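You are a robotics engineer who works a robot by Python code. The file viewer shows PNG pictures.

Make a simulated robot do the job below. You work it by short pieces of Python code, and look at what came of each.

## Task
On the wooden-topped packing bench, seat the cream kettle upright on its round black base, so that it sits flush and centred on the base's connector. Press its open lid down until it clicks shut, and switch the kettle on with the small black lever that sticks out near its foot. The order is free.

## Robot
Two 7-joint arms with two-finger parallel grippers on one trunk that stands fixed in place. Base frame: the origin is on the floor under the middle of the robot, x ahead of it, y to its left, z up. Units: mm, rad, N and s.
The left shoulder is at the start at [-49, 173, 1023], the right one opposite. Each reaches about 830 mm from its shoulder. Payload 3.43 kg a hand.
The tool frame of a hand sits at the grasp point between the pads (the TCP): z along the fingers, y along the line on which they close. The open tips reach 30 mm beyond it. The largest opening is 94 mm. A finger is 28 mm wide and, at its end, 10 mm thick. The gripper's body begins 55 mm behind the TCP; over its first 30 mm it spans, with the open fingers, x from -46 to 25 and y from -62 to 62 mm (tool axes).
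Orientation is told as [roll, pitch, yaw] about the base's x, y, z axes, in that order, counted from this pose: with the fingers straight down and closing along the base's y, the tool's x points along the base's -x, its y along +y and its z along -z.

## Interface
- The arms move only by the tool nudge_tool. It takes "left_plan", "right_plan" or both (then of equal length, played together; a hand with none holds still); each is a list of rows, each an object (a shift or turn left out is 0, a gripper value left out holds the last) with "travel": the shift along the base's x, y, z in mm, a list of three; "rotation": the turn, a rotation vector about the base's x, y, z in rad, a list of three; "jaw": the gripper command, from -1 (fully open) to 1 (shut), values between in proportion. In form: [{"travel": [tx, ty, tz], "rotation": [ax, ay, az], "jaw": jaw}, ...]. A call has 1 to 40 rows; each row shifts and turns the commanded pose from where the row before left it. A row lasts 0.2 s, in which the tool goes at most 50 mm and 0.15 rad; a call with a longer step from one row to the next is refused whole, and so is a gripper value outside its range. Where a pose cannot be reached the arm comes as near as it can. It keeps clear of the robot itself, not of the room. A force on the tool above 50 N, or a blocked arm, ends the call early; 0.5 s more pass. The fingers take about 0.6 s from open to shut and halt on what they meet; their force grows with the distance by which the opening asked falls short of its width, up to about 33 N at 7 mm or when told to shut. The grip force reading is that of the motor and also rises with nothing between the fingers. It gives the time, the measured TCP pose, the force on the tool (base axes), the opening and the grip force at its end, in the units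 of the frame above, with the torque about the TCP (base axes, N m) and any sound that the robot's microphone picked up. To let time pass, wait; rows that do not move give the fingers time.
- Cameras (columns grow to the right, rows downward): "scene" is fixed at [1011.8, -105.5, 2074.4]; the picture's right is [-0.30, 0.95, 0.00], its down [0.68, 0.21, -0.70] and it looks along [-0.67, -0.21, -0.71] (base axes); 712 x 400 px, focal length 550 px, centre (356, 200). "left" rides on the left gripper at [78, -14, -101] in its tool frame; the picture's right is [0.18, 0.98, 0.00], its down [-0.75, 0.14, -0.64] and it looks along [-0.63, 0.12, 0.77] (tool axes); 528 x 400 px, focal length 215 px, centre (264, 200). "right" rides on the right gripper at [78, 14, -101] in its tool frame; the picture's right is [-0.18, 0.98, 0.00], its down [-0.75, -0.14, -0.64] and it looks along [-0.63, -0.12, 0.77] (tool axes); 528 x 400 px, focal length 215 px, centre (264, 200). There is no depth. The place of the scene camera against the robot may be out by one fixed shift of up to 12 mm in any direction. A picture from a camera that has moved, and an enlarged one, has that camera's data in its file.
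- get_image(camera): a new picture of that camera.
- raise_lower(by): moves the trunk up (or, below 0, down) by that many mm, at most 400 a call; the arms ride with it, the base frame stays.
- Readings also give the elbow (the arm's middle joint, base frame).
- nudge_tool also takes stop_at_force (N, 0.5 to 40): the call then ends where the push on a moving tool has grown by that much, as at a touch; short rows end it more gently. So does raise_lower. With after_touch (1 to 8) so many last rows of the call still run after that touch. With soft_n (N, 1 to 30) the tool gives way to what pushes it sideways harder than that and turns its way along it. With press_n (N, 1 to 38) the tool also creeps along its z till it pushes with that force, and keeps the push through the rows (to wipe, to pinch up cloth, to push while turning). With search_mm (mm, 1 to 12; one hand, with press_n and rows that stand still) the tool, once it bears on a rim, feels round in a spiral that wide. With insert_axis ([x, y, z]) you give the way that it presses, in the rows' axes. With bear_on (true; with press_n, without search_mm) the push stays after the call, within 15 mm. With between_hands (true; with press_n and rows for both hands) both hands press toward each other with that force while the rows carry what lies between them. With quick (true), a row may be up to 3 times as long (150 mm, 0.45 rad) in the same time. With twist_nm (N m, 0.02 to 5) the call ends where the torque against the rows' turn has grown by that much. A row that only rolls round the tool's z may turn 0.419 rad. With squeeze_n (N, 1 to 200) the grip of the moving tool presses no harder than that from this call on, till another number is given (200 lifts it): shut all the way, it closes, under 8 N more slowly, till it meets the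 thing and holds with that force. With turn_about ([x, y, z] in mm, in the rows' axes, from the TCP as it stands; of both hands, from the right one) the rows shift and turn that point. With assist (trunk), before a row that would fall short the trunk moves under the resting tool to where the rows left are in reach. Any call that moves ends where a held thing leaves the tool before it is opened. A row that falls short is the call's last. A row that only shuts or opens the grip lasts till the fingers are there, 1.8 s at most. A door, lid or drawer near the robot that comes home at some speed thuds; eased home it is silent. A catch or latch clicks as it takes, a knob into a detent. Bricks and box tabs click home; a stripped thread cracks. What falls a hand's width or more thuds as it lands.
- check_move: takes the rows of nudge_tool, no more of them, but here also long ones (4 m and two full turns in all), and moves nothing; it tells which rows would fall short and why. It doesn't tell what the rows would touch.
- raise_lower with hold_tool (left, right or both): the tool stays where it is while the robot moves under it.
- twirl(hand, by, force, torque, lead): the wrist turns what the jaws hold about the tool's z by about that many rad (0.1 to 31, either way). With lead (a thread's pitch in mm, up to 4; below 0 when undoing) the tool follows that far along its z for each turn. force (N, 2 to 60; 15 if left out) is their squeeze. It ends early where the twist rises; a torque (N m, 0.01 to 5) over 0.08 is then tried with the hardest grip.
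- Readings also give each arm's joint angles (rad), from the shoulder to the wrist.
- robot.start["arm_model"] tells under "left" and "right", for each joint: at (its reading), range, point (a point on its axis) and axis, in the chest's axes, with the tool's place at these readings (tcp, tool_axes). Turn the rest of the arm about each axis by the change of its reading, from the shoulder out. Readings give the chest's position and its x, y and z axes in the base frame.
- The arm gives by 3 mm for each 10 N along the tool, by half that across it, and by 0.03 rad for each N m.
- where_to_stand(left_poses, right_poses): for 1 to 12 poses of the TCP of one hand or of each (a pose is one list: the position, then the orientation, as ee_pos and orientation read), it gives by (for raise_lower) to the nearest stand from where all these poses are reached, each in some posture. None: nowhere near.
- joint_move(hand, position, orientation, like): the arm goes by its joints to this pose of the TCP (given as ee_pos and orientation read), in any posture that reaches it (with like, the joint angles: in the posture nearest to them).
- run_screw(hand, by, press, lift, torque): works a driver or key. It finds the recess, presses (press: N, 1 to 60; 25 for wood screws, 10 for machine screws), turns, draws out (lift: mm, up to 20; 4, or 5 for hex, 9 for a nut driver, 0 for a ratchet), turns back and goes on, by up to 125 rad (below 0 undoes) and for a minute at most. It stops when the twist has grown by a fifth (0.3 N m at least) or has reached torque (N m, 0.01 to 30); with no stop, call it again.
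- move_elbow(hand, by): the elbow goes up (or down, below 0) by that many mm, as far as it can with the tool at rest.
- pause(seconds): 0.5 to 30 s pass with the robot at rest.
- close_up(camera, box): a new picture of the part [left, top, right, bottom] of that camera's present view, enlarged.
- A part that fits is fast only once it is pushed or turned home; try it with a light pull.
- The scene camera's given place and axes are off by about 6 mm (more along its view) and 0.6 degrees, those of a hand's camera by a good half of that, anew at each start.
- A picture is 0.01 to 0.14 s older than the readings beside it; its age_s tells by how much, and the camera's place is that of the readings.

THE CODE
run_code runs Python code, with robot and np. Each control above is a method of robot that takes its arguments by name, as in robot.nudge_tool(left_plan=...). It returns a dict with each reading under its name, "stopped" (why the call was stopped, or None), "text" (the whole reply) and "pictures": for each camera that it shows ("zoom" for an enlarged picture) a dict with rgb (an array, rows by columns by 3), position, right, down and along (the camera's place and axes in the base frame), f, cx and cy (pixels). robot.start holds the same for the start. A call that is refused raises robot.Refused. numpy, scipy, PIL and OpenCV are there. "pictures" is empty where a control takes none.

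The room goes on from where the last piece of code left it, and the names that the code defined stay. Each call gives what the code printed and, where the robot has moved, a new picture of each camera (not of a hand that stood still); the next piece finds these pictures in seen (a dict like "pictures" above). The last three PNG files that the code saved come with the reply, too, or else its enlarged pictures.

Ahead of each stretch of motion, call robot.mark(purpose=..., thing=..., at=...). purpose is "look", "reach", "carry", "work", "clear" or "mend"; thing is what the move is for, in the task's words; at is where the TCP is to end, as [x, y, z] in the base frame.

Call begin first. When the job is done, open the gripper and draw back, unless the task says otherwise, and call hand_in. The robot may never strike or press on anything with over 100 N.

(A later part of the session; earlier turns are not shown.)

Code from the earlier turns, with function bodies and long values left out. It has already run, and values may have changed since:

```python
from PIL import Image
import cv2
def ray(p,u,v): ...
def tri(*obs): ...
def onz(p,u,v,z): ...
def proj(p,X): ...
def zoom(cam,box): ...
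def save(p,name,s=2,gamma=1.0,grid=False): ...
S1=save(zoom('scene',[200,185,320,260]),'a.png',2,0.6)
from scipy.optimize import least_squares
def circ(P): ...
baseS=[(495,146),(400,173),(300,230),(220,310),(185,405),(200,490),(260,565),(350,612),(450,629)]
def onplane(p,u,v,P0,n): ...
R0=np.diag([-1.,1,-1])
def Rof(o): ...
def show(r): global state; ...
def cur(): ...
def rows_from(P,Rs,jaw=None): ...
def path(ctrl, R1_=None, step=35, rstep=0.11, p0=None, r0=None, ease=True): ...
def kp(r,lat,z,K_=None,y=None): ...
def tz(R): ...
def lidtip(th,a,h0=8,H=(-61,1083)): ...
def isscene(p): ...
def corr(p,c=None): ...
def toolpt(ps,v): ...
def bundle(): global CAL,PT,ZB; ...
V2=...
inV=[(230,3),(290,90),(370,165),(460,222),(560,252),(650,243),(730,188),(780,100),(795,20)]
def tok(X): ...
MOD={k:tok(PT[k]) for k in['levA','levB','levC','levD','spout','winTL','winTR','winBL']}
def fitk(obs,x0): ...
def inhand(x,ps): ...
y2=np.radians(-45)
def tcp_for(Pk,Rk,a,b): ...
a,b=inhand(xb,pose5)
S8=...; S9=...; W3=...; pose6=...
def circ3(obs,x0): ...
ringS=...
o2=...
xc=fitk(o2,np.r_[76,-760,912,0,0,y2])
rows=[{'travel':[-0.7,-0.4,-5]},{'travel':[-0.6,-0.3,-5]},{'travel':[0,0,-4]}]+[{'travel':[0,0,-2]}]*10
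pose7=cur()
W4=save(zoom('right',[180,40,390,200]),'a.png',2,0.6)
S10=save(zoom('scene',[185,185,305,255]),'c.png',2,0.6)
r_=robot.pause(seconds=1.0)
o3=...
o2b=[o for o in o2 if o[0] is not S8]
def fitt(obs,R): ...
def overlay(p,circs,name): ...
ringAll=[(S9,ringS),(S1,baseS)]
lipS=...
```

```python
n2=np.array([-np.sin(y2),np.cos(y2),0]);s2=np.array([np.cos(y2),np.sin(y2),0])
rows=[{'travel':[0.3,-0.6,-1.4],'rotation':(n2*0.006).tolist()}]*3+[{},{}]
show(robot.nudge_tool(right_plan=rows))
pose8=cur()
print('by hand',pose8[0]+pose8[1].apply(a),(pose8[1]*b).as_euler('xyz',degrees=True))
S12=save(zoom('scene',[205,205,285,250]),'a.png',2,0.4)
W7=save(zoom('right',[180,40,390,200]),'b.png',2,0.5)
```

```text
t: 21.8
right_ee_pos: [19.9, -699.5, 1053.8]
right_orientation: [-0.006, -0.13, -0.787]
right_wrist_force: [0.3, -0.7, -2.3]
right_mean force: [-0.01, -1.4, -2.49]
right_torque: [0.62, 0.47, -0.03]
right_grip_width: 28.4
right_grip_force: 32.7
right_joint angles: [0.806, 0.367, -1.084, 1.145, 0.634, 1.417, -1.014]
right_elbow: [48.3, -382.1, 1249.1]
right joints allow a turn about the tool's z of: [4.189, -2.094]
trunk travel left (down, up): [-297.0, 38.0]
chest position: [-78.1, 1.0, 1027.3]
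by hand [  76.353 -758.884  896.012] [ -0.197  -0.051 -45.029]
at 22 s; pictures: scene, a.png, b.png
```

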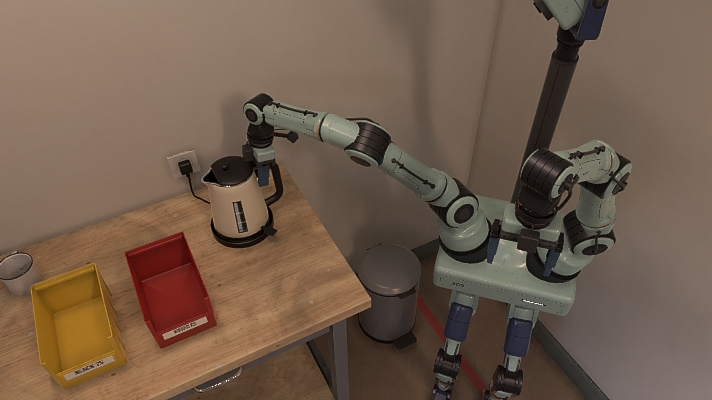

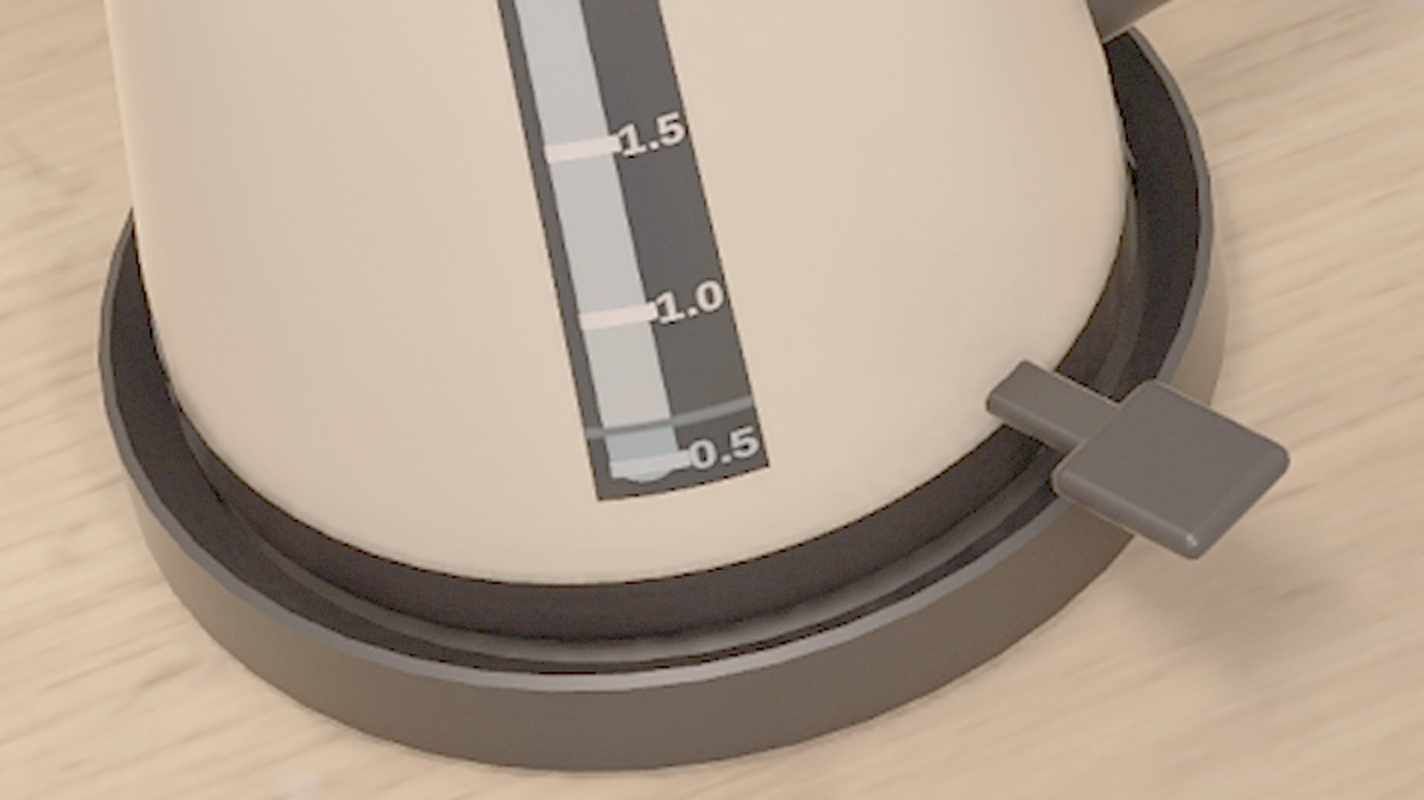

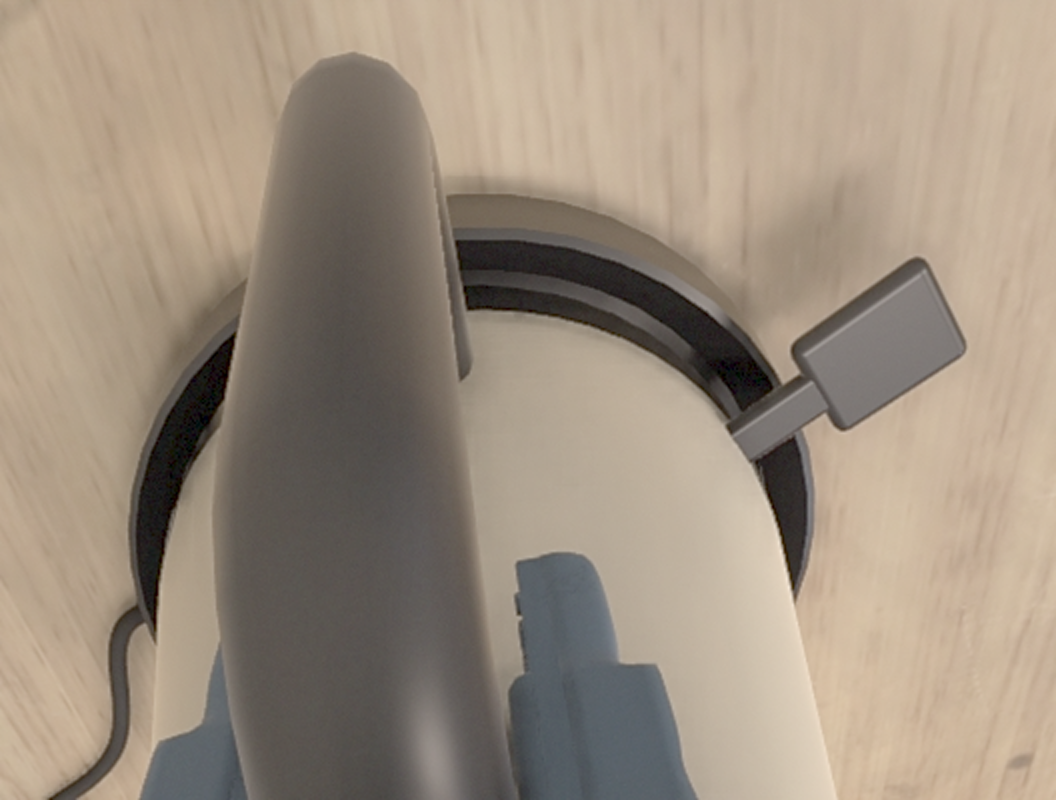

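```python
robot.mark(purpose='clear',thing='cream kettle',at=(cur()[0]-80*tz(cur()[1])).tolist())
show(robot.nudge_tool(right_plan=[{'jaw':-0.2}]))
pose9=cur()
S13=save(zoom('scene',[205,205,285,250]),'a.png',2,0.4)
W8=save(zoom('right',[180,40,390,200]),'b.png',2,0.5)
S14=save(zoom('scene',[140,130,340,260]),'c.png',2,0.6)
```

```text
t: 24.3
right_ee_pos: [18.0, -698.0, 1052.9]
right_orientation: [-0.009, -0.125, -0.787]
right_wrist_force: [0.7, -0.2, -0.6]
right_mean force: [-0.01, 0.03, -1.81]
right_torque: [0.02, -0.02, -0.02]
right_grip_width: 56.2
right_grip_force: 0.1
right_joint angles: [0.798, 0.36, -1.086, 1.155, 0.623, 1.41, -1.012]
right_elbow: [49.3, -381.7, 1250.5]
right joints allow a turn about the tool's z of: [4.189, -2.094]
trunk travel left (down, up): [-298.0, 38.0]
chest position: [-78.2, 1.5, 1027.2]
at 24 s; pictures: scene, right, a.png, b.png, c.png
```

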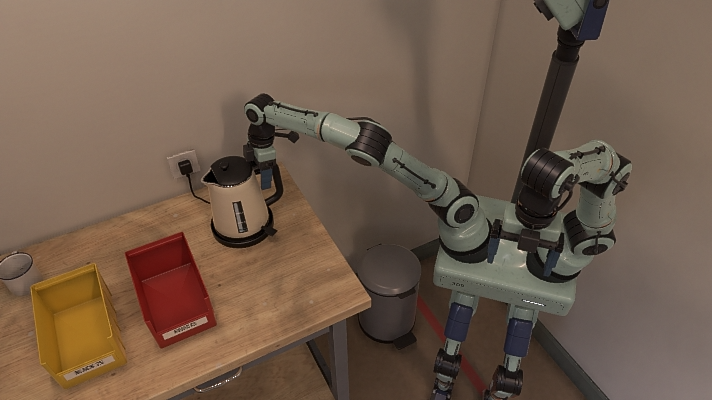

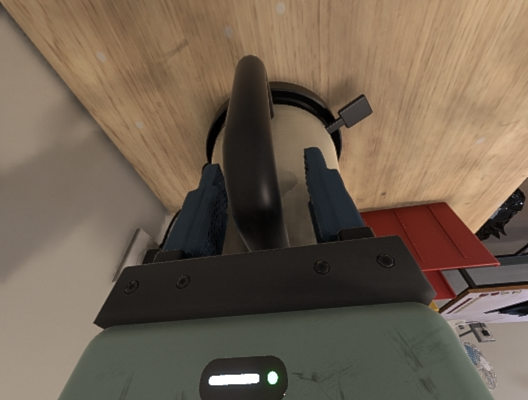

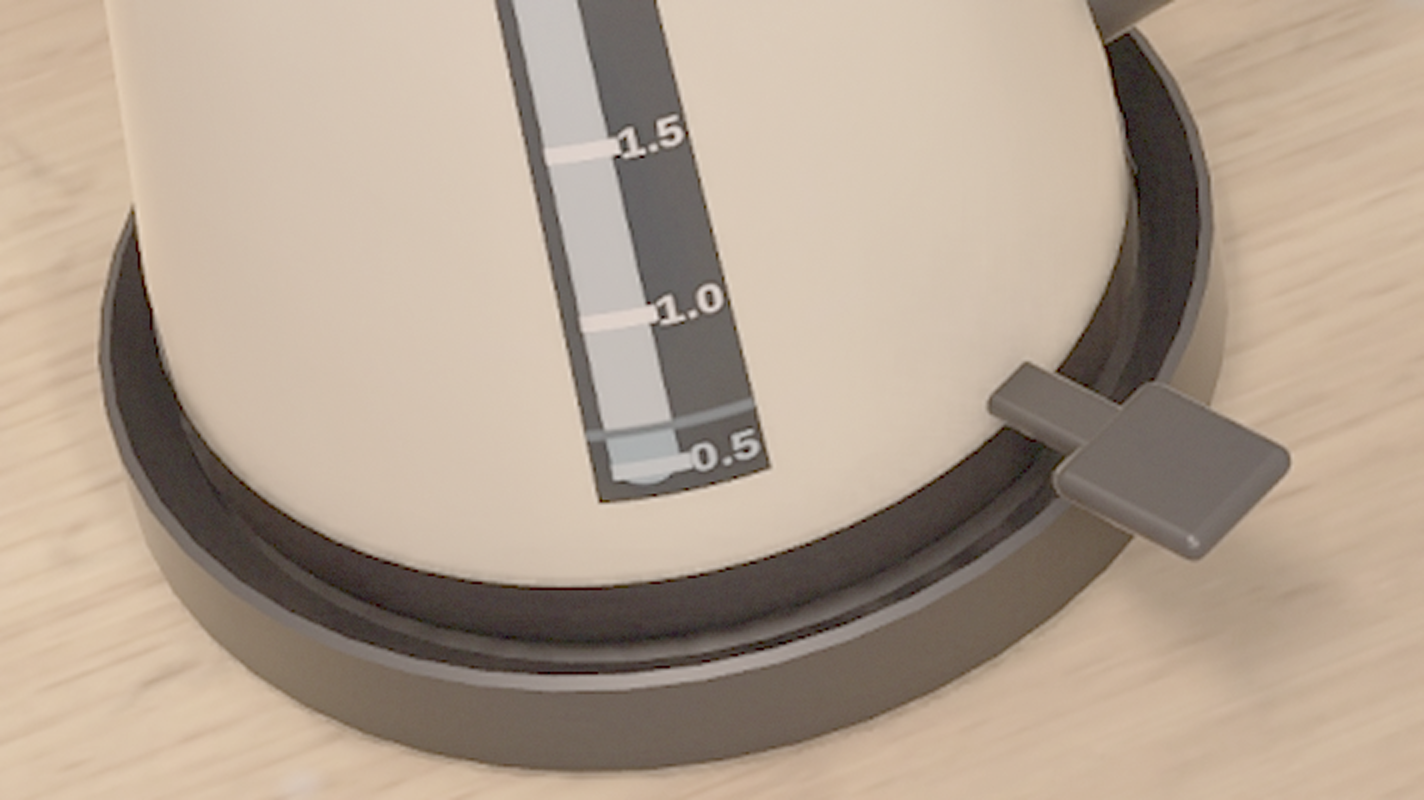

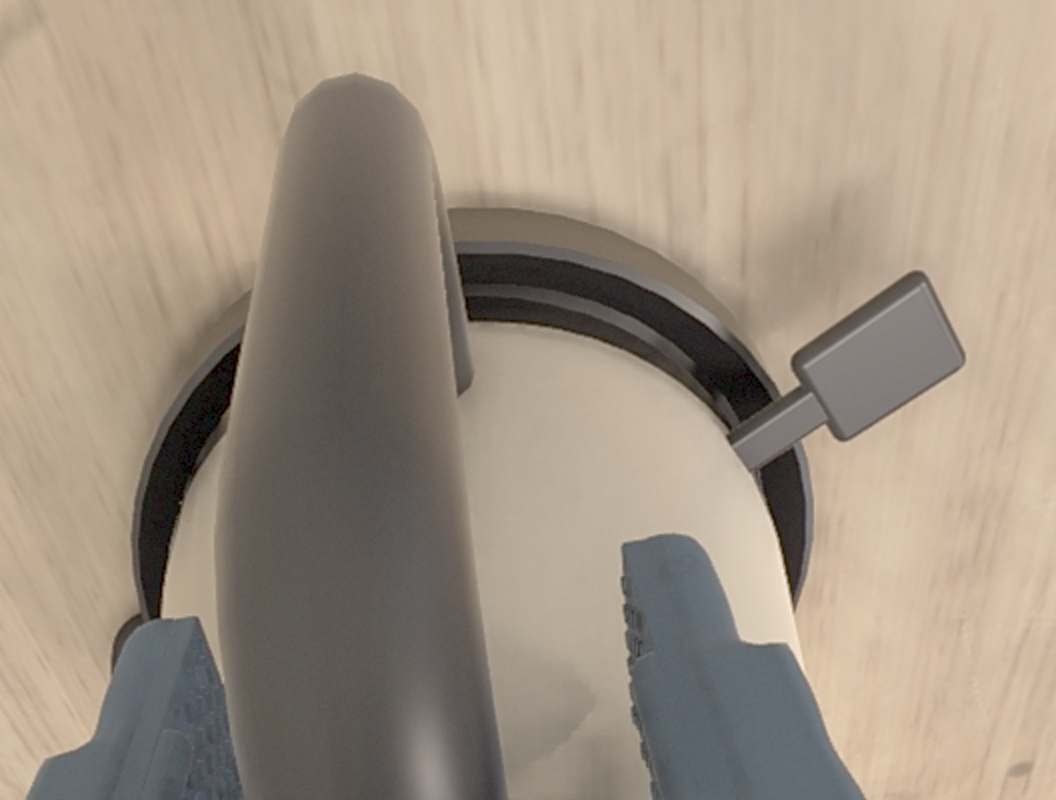

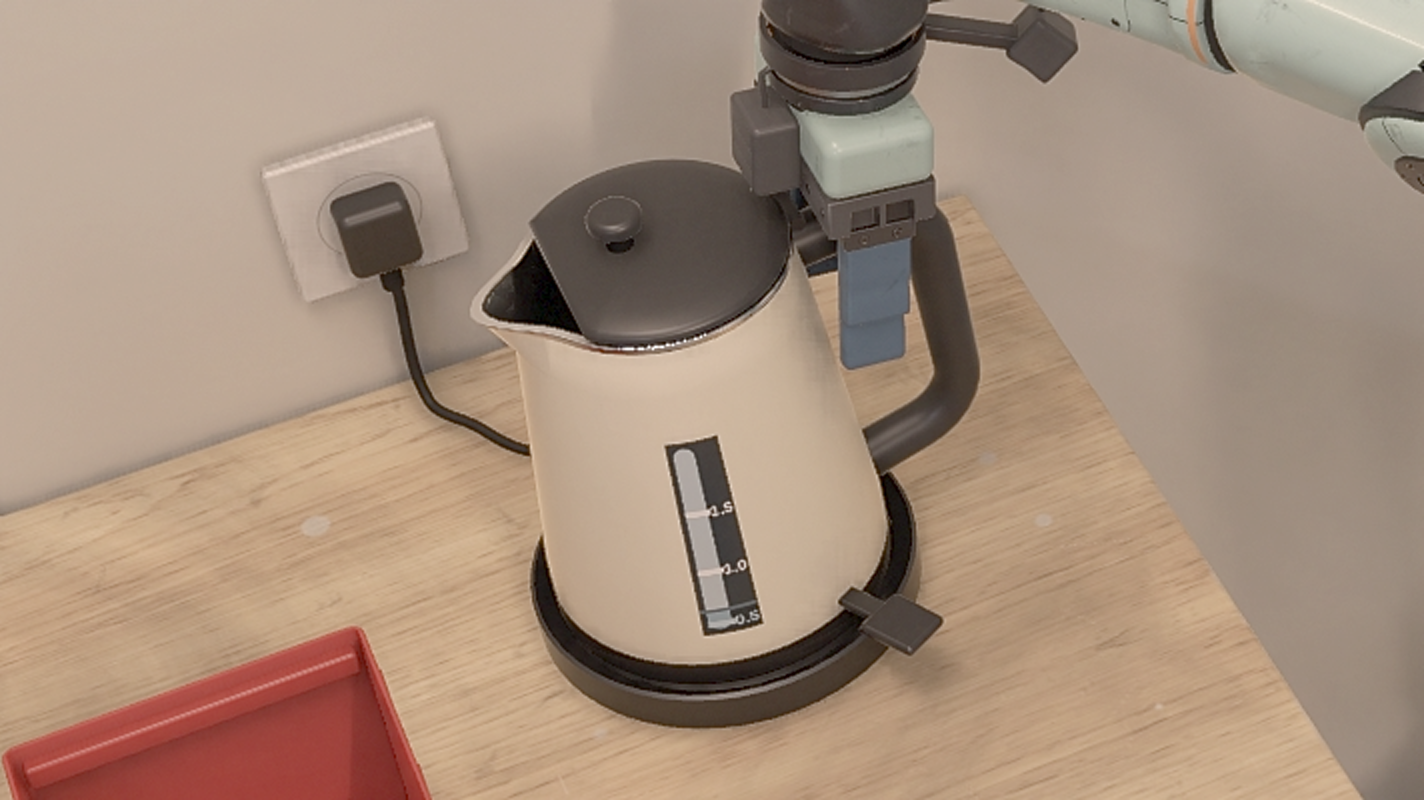

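```python
o4=[(S13,'levA',1294,457),(S13,'levB',1196,556),(S13,'levC',1050,477),(S13,'levD',1152,379),(S14,'spout',469,311),(S14,'winTL',665,446),(S14,'winTR',718,435),(S13,'winBL',600,503),(S14,'knob',613,219),(S14,'lidL',529,224),(S14,'lidR',585,338),
(W8,'levA',921,268),(W8,'levB',970,362),(W8,'levC',843,443),(W8,'levD',789,362)]
xd=fitk(o4,xc)
print('band',circ3([(S13,[(190,430),(260,505),(370,560),(480,584),(570,589),(700,577),(830,539),(940,480),(1080,345),(1125,240)]),(W8,[(475,321),(530,324),(600,341),(660,370),(715,415),(195,478),(175,526)])],[76,-760,905,79]))
Lv=np.mean([tri((corr(p),u,v),(corr(p2),u2,v2))[0] for (p,k,u,v),(p2,k2,u2,v2) in zip(o4[:4],o4[-4:])],0)
C=np.array([77.2,-759.3,0]);al=np.arctan2(*(Lv-C)[1::-1]);print(Lv,np.degrees(al),np.linalg.norm((Lv-C)[:2]))
Rv=Rof([0,-np.radians(15),al-np.pi]);e=np.array([np.cos(al),np.sin(al),0])
tipL=Lv-2*e;preL=tipL+[0,0,20]-30*tz(Rv)
p,r=cur()
P1,Rs1=path([p-72*tz(r)],r,step=25,ease=False)
P2,Rs2=path([P1[-1]-45*tz(r),kp(135,15,1175,C,al),kp(150,0,1090,C,al),preL],Rv,step=36,rstep=0.13,p0=P1[-1],r0=r)
P=np.r_[P1,P2[1:]];Rs=Rs1+Rs2[1:]
jaw=[None]*(len(P1)-1+4)+list(np.clip(np.linspace(0.1,1.6,len(P2)-5),-1,1))
# clearance of the hand's outline from the kettle model
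hl=np.array([[-60,181],[-83,182],[-104,179],[-120,167],[-124,132],[-126,96],[-126,62],[-112,46],[-77,37]])
hp=np.array([kp(*(lambda v:(v[0],0,894+v[1]))(hl[i]*(1-t)+hl[i+1]*t),C,y2) for i in range(len(hl)-1) for t in np.linspace(0,1,6)])
def clear(p,r,w):
    pts=[(x,sg*(w/2+y),z) for x in(-14,14) for sg in(-1,1) for y in(0,14) for z in range(-55,31,17)]+[(x,y,z) for x in(-25,25) for y in np.linspace(-62,62,7) for z in(-55,-85,-110)]+[(-46,y,z) for y in(-20,0,20) for z in(-55,-85,-120,-160,-200)]+[(x,y,-95) for x in(65,95) for y in(0,30)]
    X=p+np.array(pts)@(r.as_matrix()@R0).T
    dh=np.linalg.norm(X[:,None]-hp[None],axis=2).min()-12
    rr=np.linalg.norm(X[:,:2]-C[:2],axis=1);db=np.maximum(rr-np.interp(X[:,2],[894,930,1040,1094],[79,79,67,61]),X[:,2]-1104).min()
    return round(dh),round(db)
w=56
for i in range(len(P)):
    if i and jaw[i-1] is not None: w=47*(1-jaw[i-1])
    print(P[i].round(),round(w),clear(P[i],Rs[i],w))
rowsL=rows_from(P,Rs,jaw);print(robot.check_move(right_plan=rowsL)['text'])
```

```text
[  78.  -758.4  893. ] [  0.22  -0.14 -45.14] max res 2.73
band (array([  77.1, -760.1,  909.9,   80. ]), np.float64(0.47))
[ 106.8   -651.775  915.45 ] 74.60857836076542 111.52482066786735
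[  18. -698. 1053.] 56 (14, 4)
[  16. -696. 1077.] 56 (15, 9)
[  14. -693. 1101.] 56 (15, 15)
[  12. -691. 1124.] 56 (21, 20)
[  15. -687. 1139.] 56 (28, 21)
[  28. -676. 1150.] 56 (34, 19)
[  49. -661. 1151.] 56 (37, 20)
[  72. -646. 1140.] 56 (36, 25)
[  90. -636. 1116.] 42 (46, 34)
[ 102. -631. 1086.] 31 (62, 38)
[ 108. -631. 1055.] 19 (59, 34)
[ 110. -634. 1026.] 7 (51, 33)
[ 110. -638. 1000.] 0 (51, 29)
[ 109. -643.  980.] 0 (53, 24)
[ 108. -646.  964.] 0 (53, 18)
every row is in reach
at 24 s; pictures: scene
```

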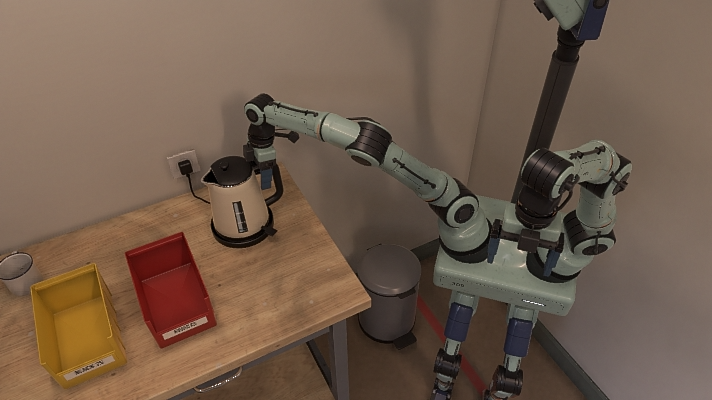

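```python
robot.mark(purpose='reach',thing='small black lever',at=preL.tolist())
show(robot.nudge_tool(right_plan=rowsL));print(preL,Rv.as_euler('xyz'))
pose10=cur()
X1=save(zoom('right',[160,60,370,220]),'a.png',2,0.5)
S15=save(zoom('scene',[185,185,305,255]),'b.png',2,0.6)
print('tip',toolpt(pose10,(0,0,30)),'lever',Lv)
```

```text
t: 27.6
right_ee_pos: [110.5, -649.3, 958.2]
right_orientation: [-0.003, -0.261, -1.841]
right_wrist_force: [-0.4, -0.2, -0.6]
right_torque: [0.01, -0.01, 0.03]
right_grip_width: 0.0
right_grip_force: 25.9
right_joint angles: [0.215, 0.283, -1.154, 1.623, 0.197, 0.808, 0.482]
right_elbow: [81.2, -326.8, 1274.3]
right joints allow a turn about the tool's z of: [3.142, -3.665]
trunk travel left (down, up): [-298.0, 38.0]
chest position: [-78.1, 1.5, 1027.2]
[ 108.33  -646.217  964.428] [ 0.    -0.262 -1.839]
tip [ 108.347 -656.736  929.216] lever [ 106.8   -651.775  915.45 ]
at 28 s; pictures: scene, right, a.png, b.png
```

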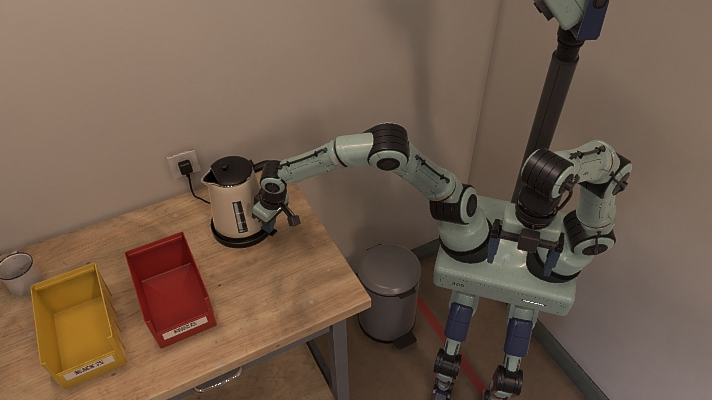

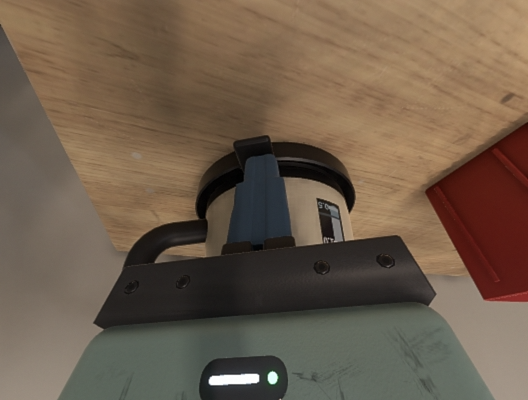

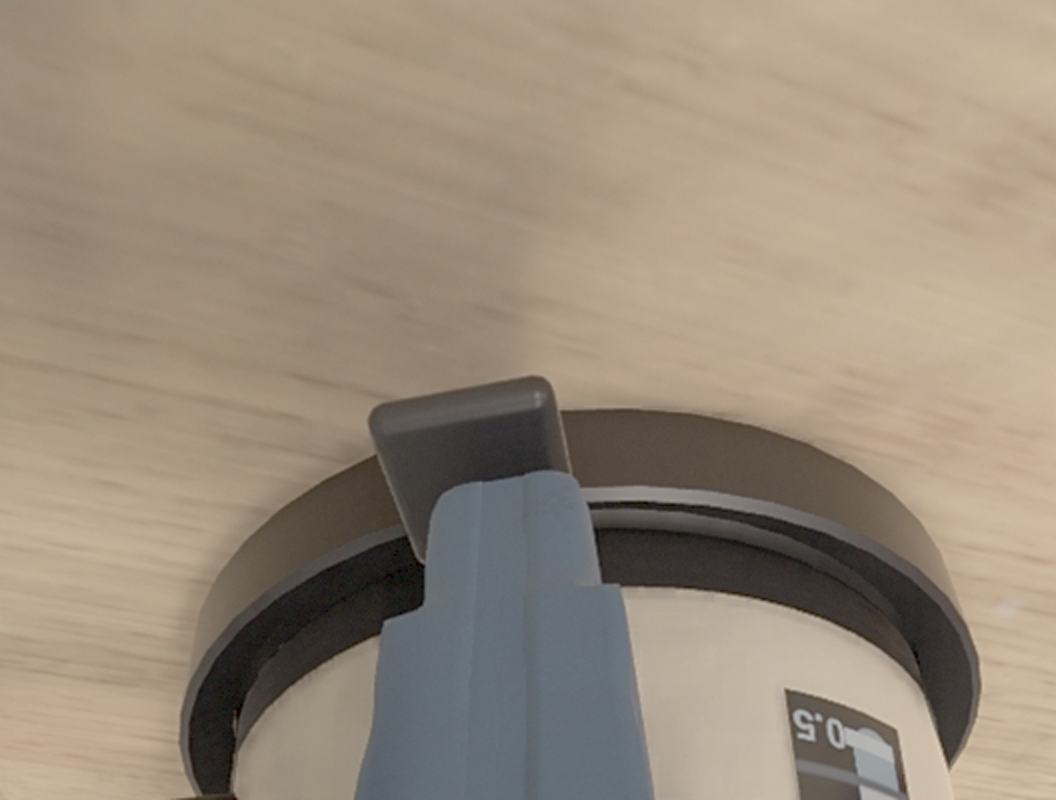

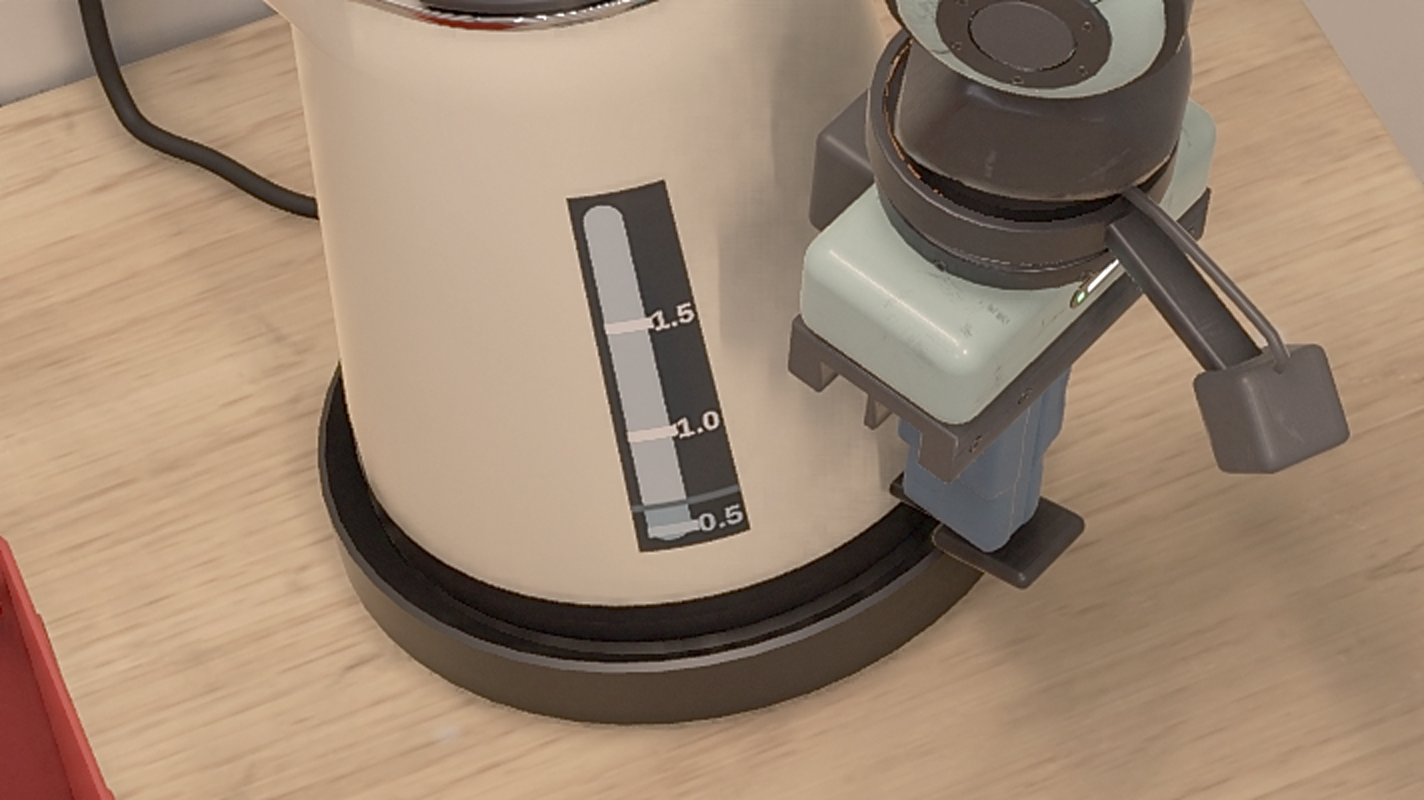

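```python
robot.mark(purpose='work',thing='small black lever',at=(cur()[0]+[-2.4,2,-20]).tolist())
rows=[{'travel':[-1.2,1,-3.5]}]*2+[{'travel':[0,0,-1.7]}]*12
show(robot.nudge_tool(right_plan=rows,stop_at_force=9))
X2=save(zoom('right',[160,60,370,220]),'a.png',2,0.5)
S16=save(zoom('scene',[185,185,305,255]),'b.png',2,0.6)
```

```text
t: 30.7
right_ee_pos: [108.2, -647.1, 940.7]
right_orientation: [-0.001, -0.256, -1.841]
right_wrist_force: [-0.1, 2.3, 2.3]
right_torque: [0.04, 0.0, -0.02]
right_grip_width: 0.0
right_grip_force: 26.0
right_joint angles: [0.244, 0.3, -1.127, 1.658, 0.225, 0.763, 0.459]
right_elbow: [81.9, -330.4, 1275.5]
right joints allow a turn about the tool's z of: [3.142, -3.665]
trunk travel left (down, up): [-298.0, 38.0]
chest position: [-79.2, -0.6, 1026.4]
heard: click
stopped in row 13 (right hand): the force on the tool changed by as much as was asked; the commanded pose now lies on the row's line, as far along as the tool got
at 31 s; pictures: scene, right, a.png, b.png
```

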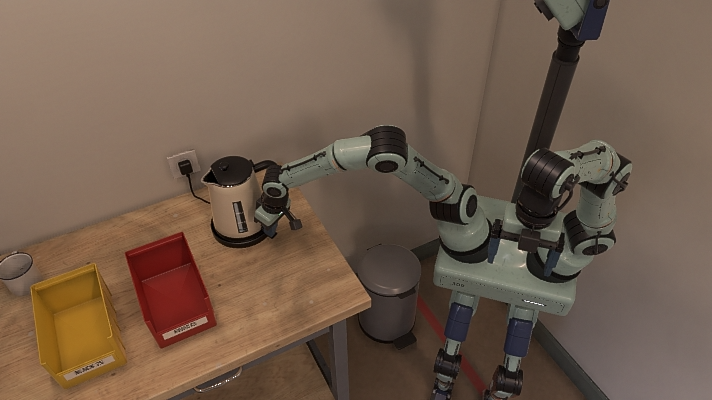

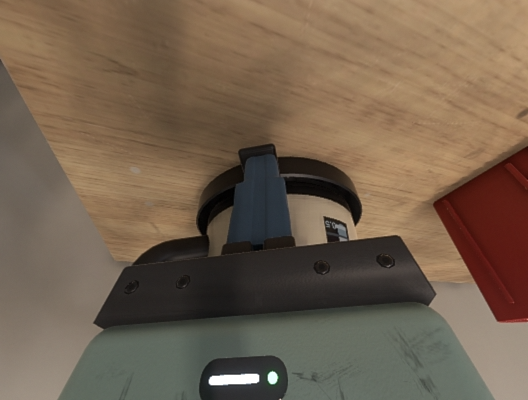

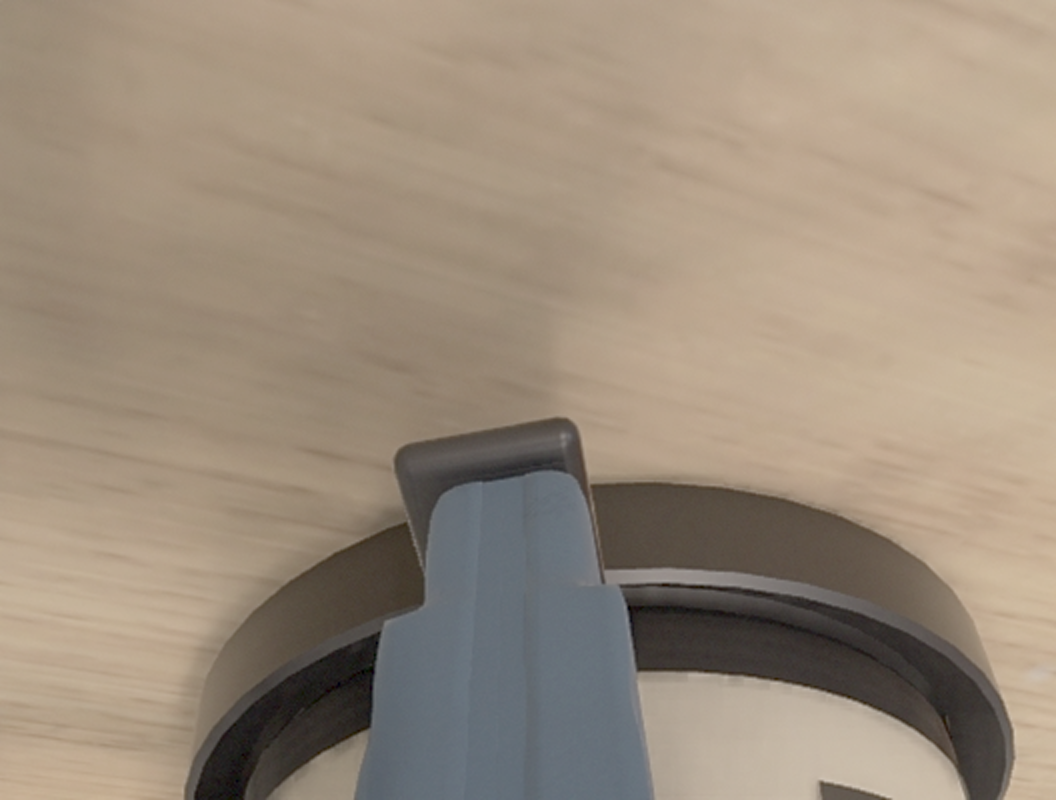

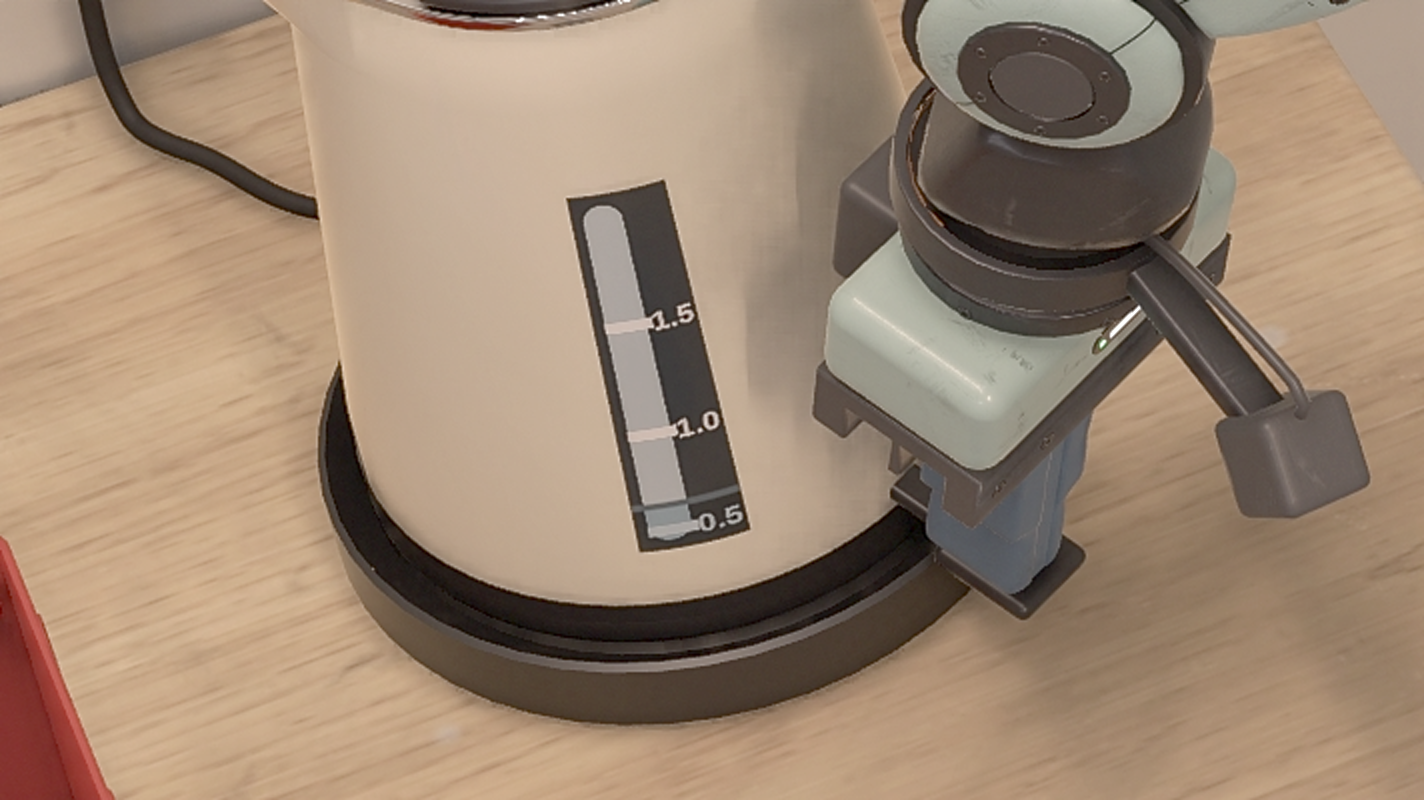

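```python
p,r=cur();endp=np.array([118,-515,1085.])
P,Rs=path([p-80*tz(r),endp],r,step=36)
jaw=[None,None]+list(np.clip(np.linspace(0.5,-1.5,len(P)-3),-1,1))
rows=rows_from(P,Rs,jaw);chk=robot.check_move(right_plan=rows)['text'];print(chk)
if 'every row' in chk:
    robot.mark(purpose='clear',thing='small black lever',at=endp.tolist())
    show(robot.nudge_tool(right_plan=rows))
    X3=save(zoom('right',[120,40,420,260]),'a.png',2,0.6)
    S17=save(zoom('scene',[185,185,305,255]),'b.png',2,0.6)
    S18=save(zoom('scene',[140,130,340,260]),'c.png',2,0.6)
```

```text
every row is in reach
t: 32.7
right_ee_pos: [116.4, -513.9, 1085.6]
right_orientation: [0.005, -0.257, -1.84]
right_wrist_force: [-1.6, 0.5, 0.0]
right_torque: [0.01, 0.01, -0.02]
right_grip_width: 94.0
right_grip_force: 0.1
right_joint angles: [-0.04, -0.433, -0.583, 1.855, -0.731, 1.306, 1.374]
right_elbow: [-122.2, -302.8, 1314.0]
right joints allow a turn about the tool's z of: [1.745, -4.712]
trunk travel left (down, up): [-298.0, 38.0]
chest position: [-79.0, -1.0, 1026.8]
at 33 s; pictures: scene, right, a.png, b.png, c.png
```

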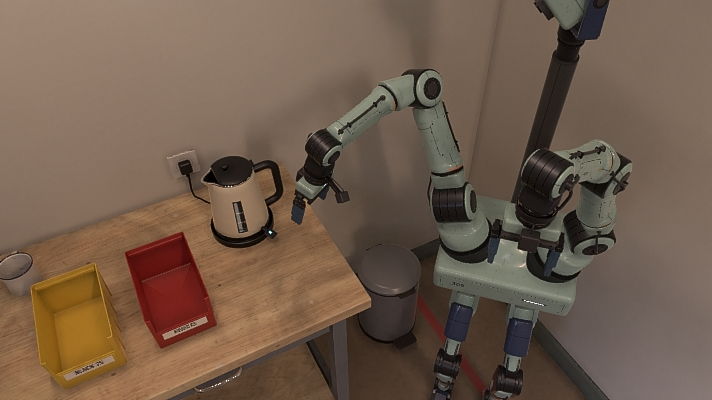

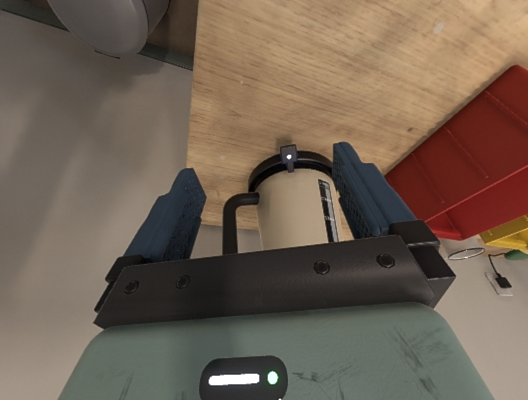

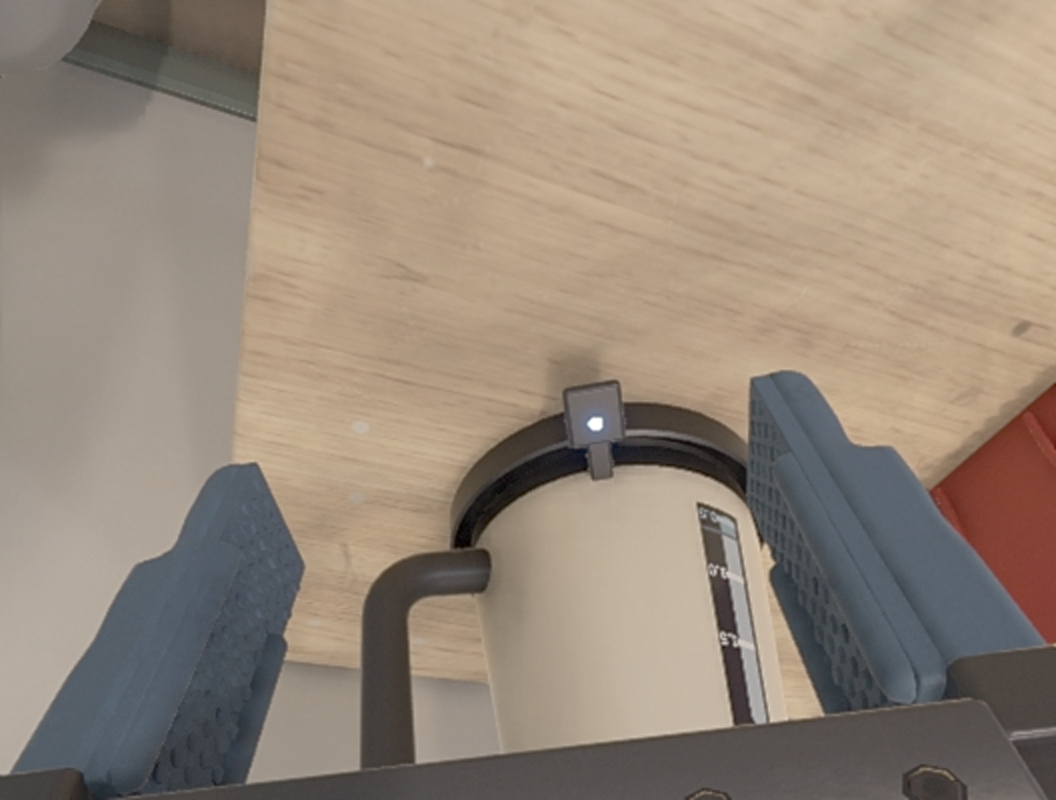

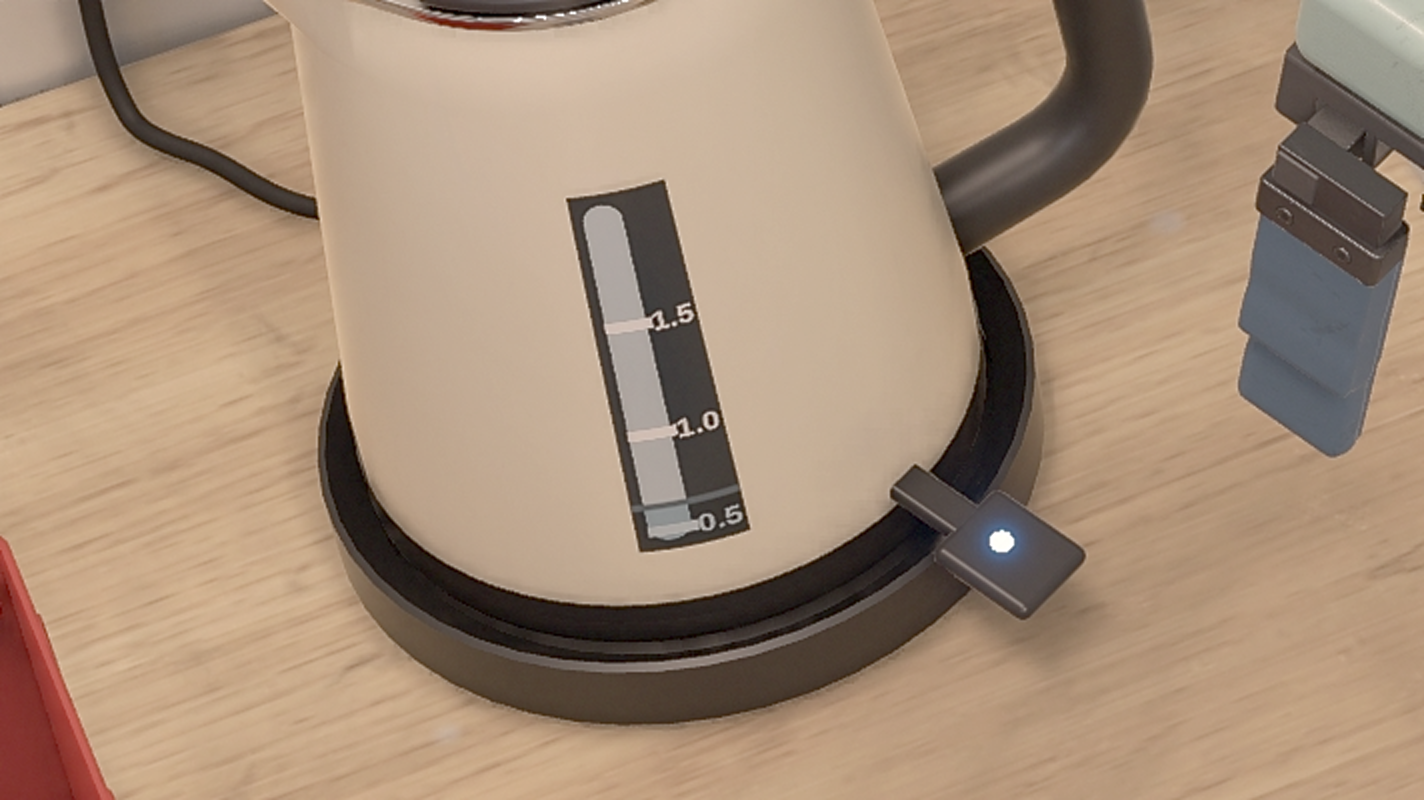

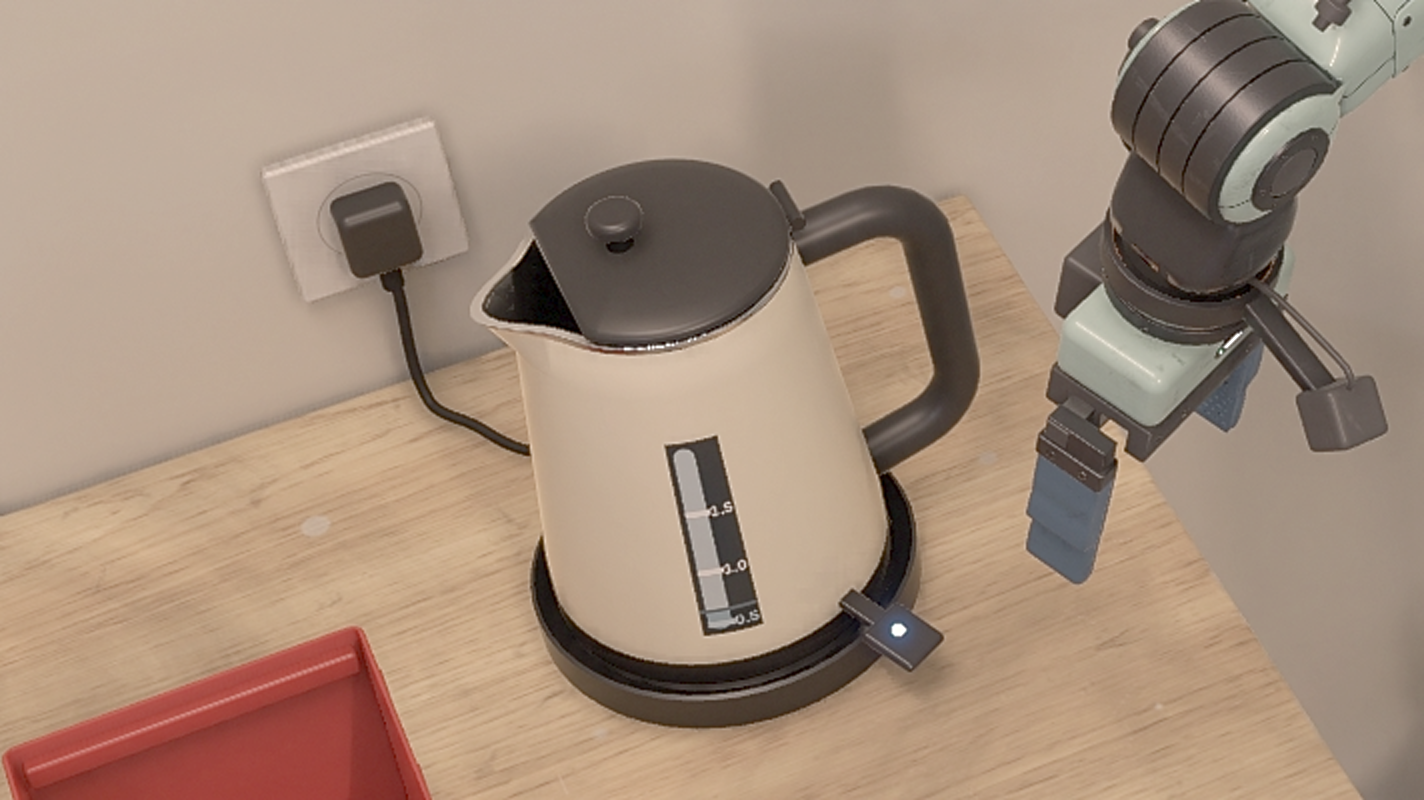

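Request:
hand_in()

```text
Handed in.
```

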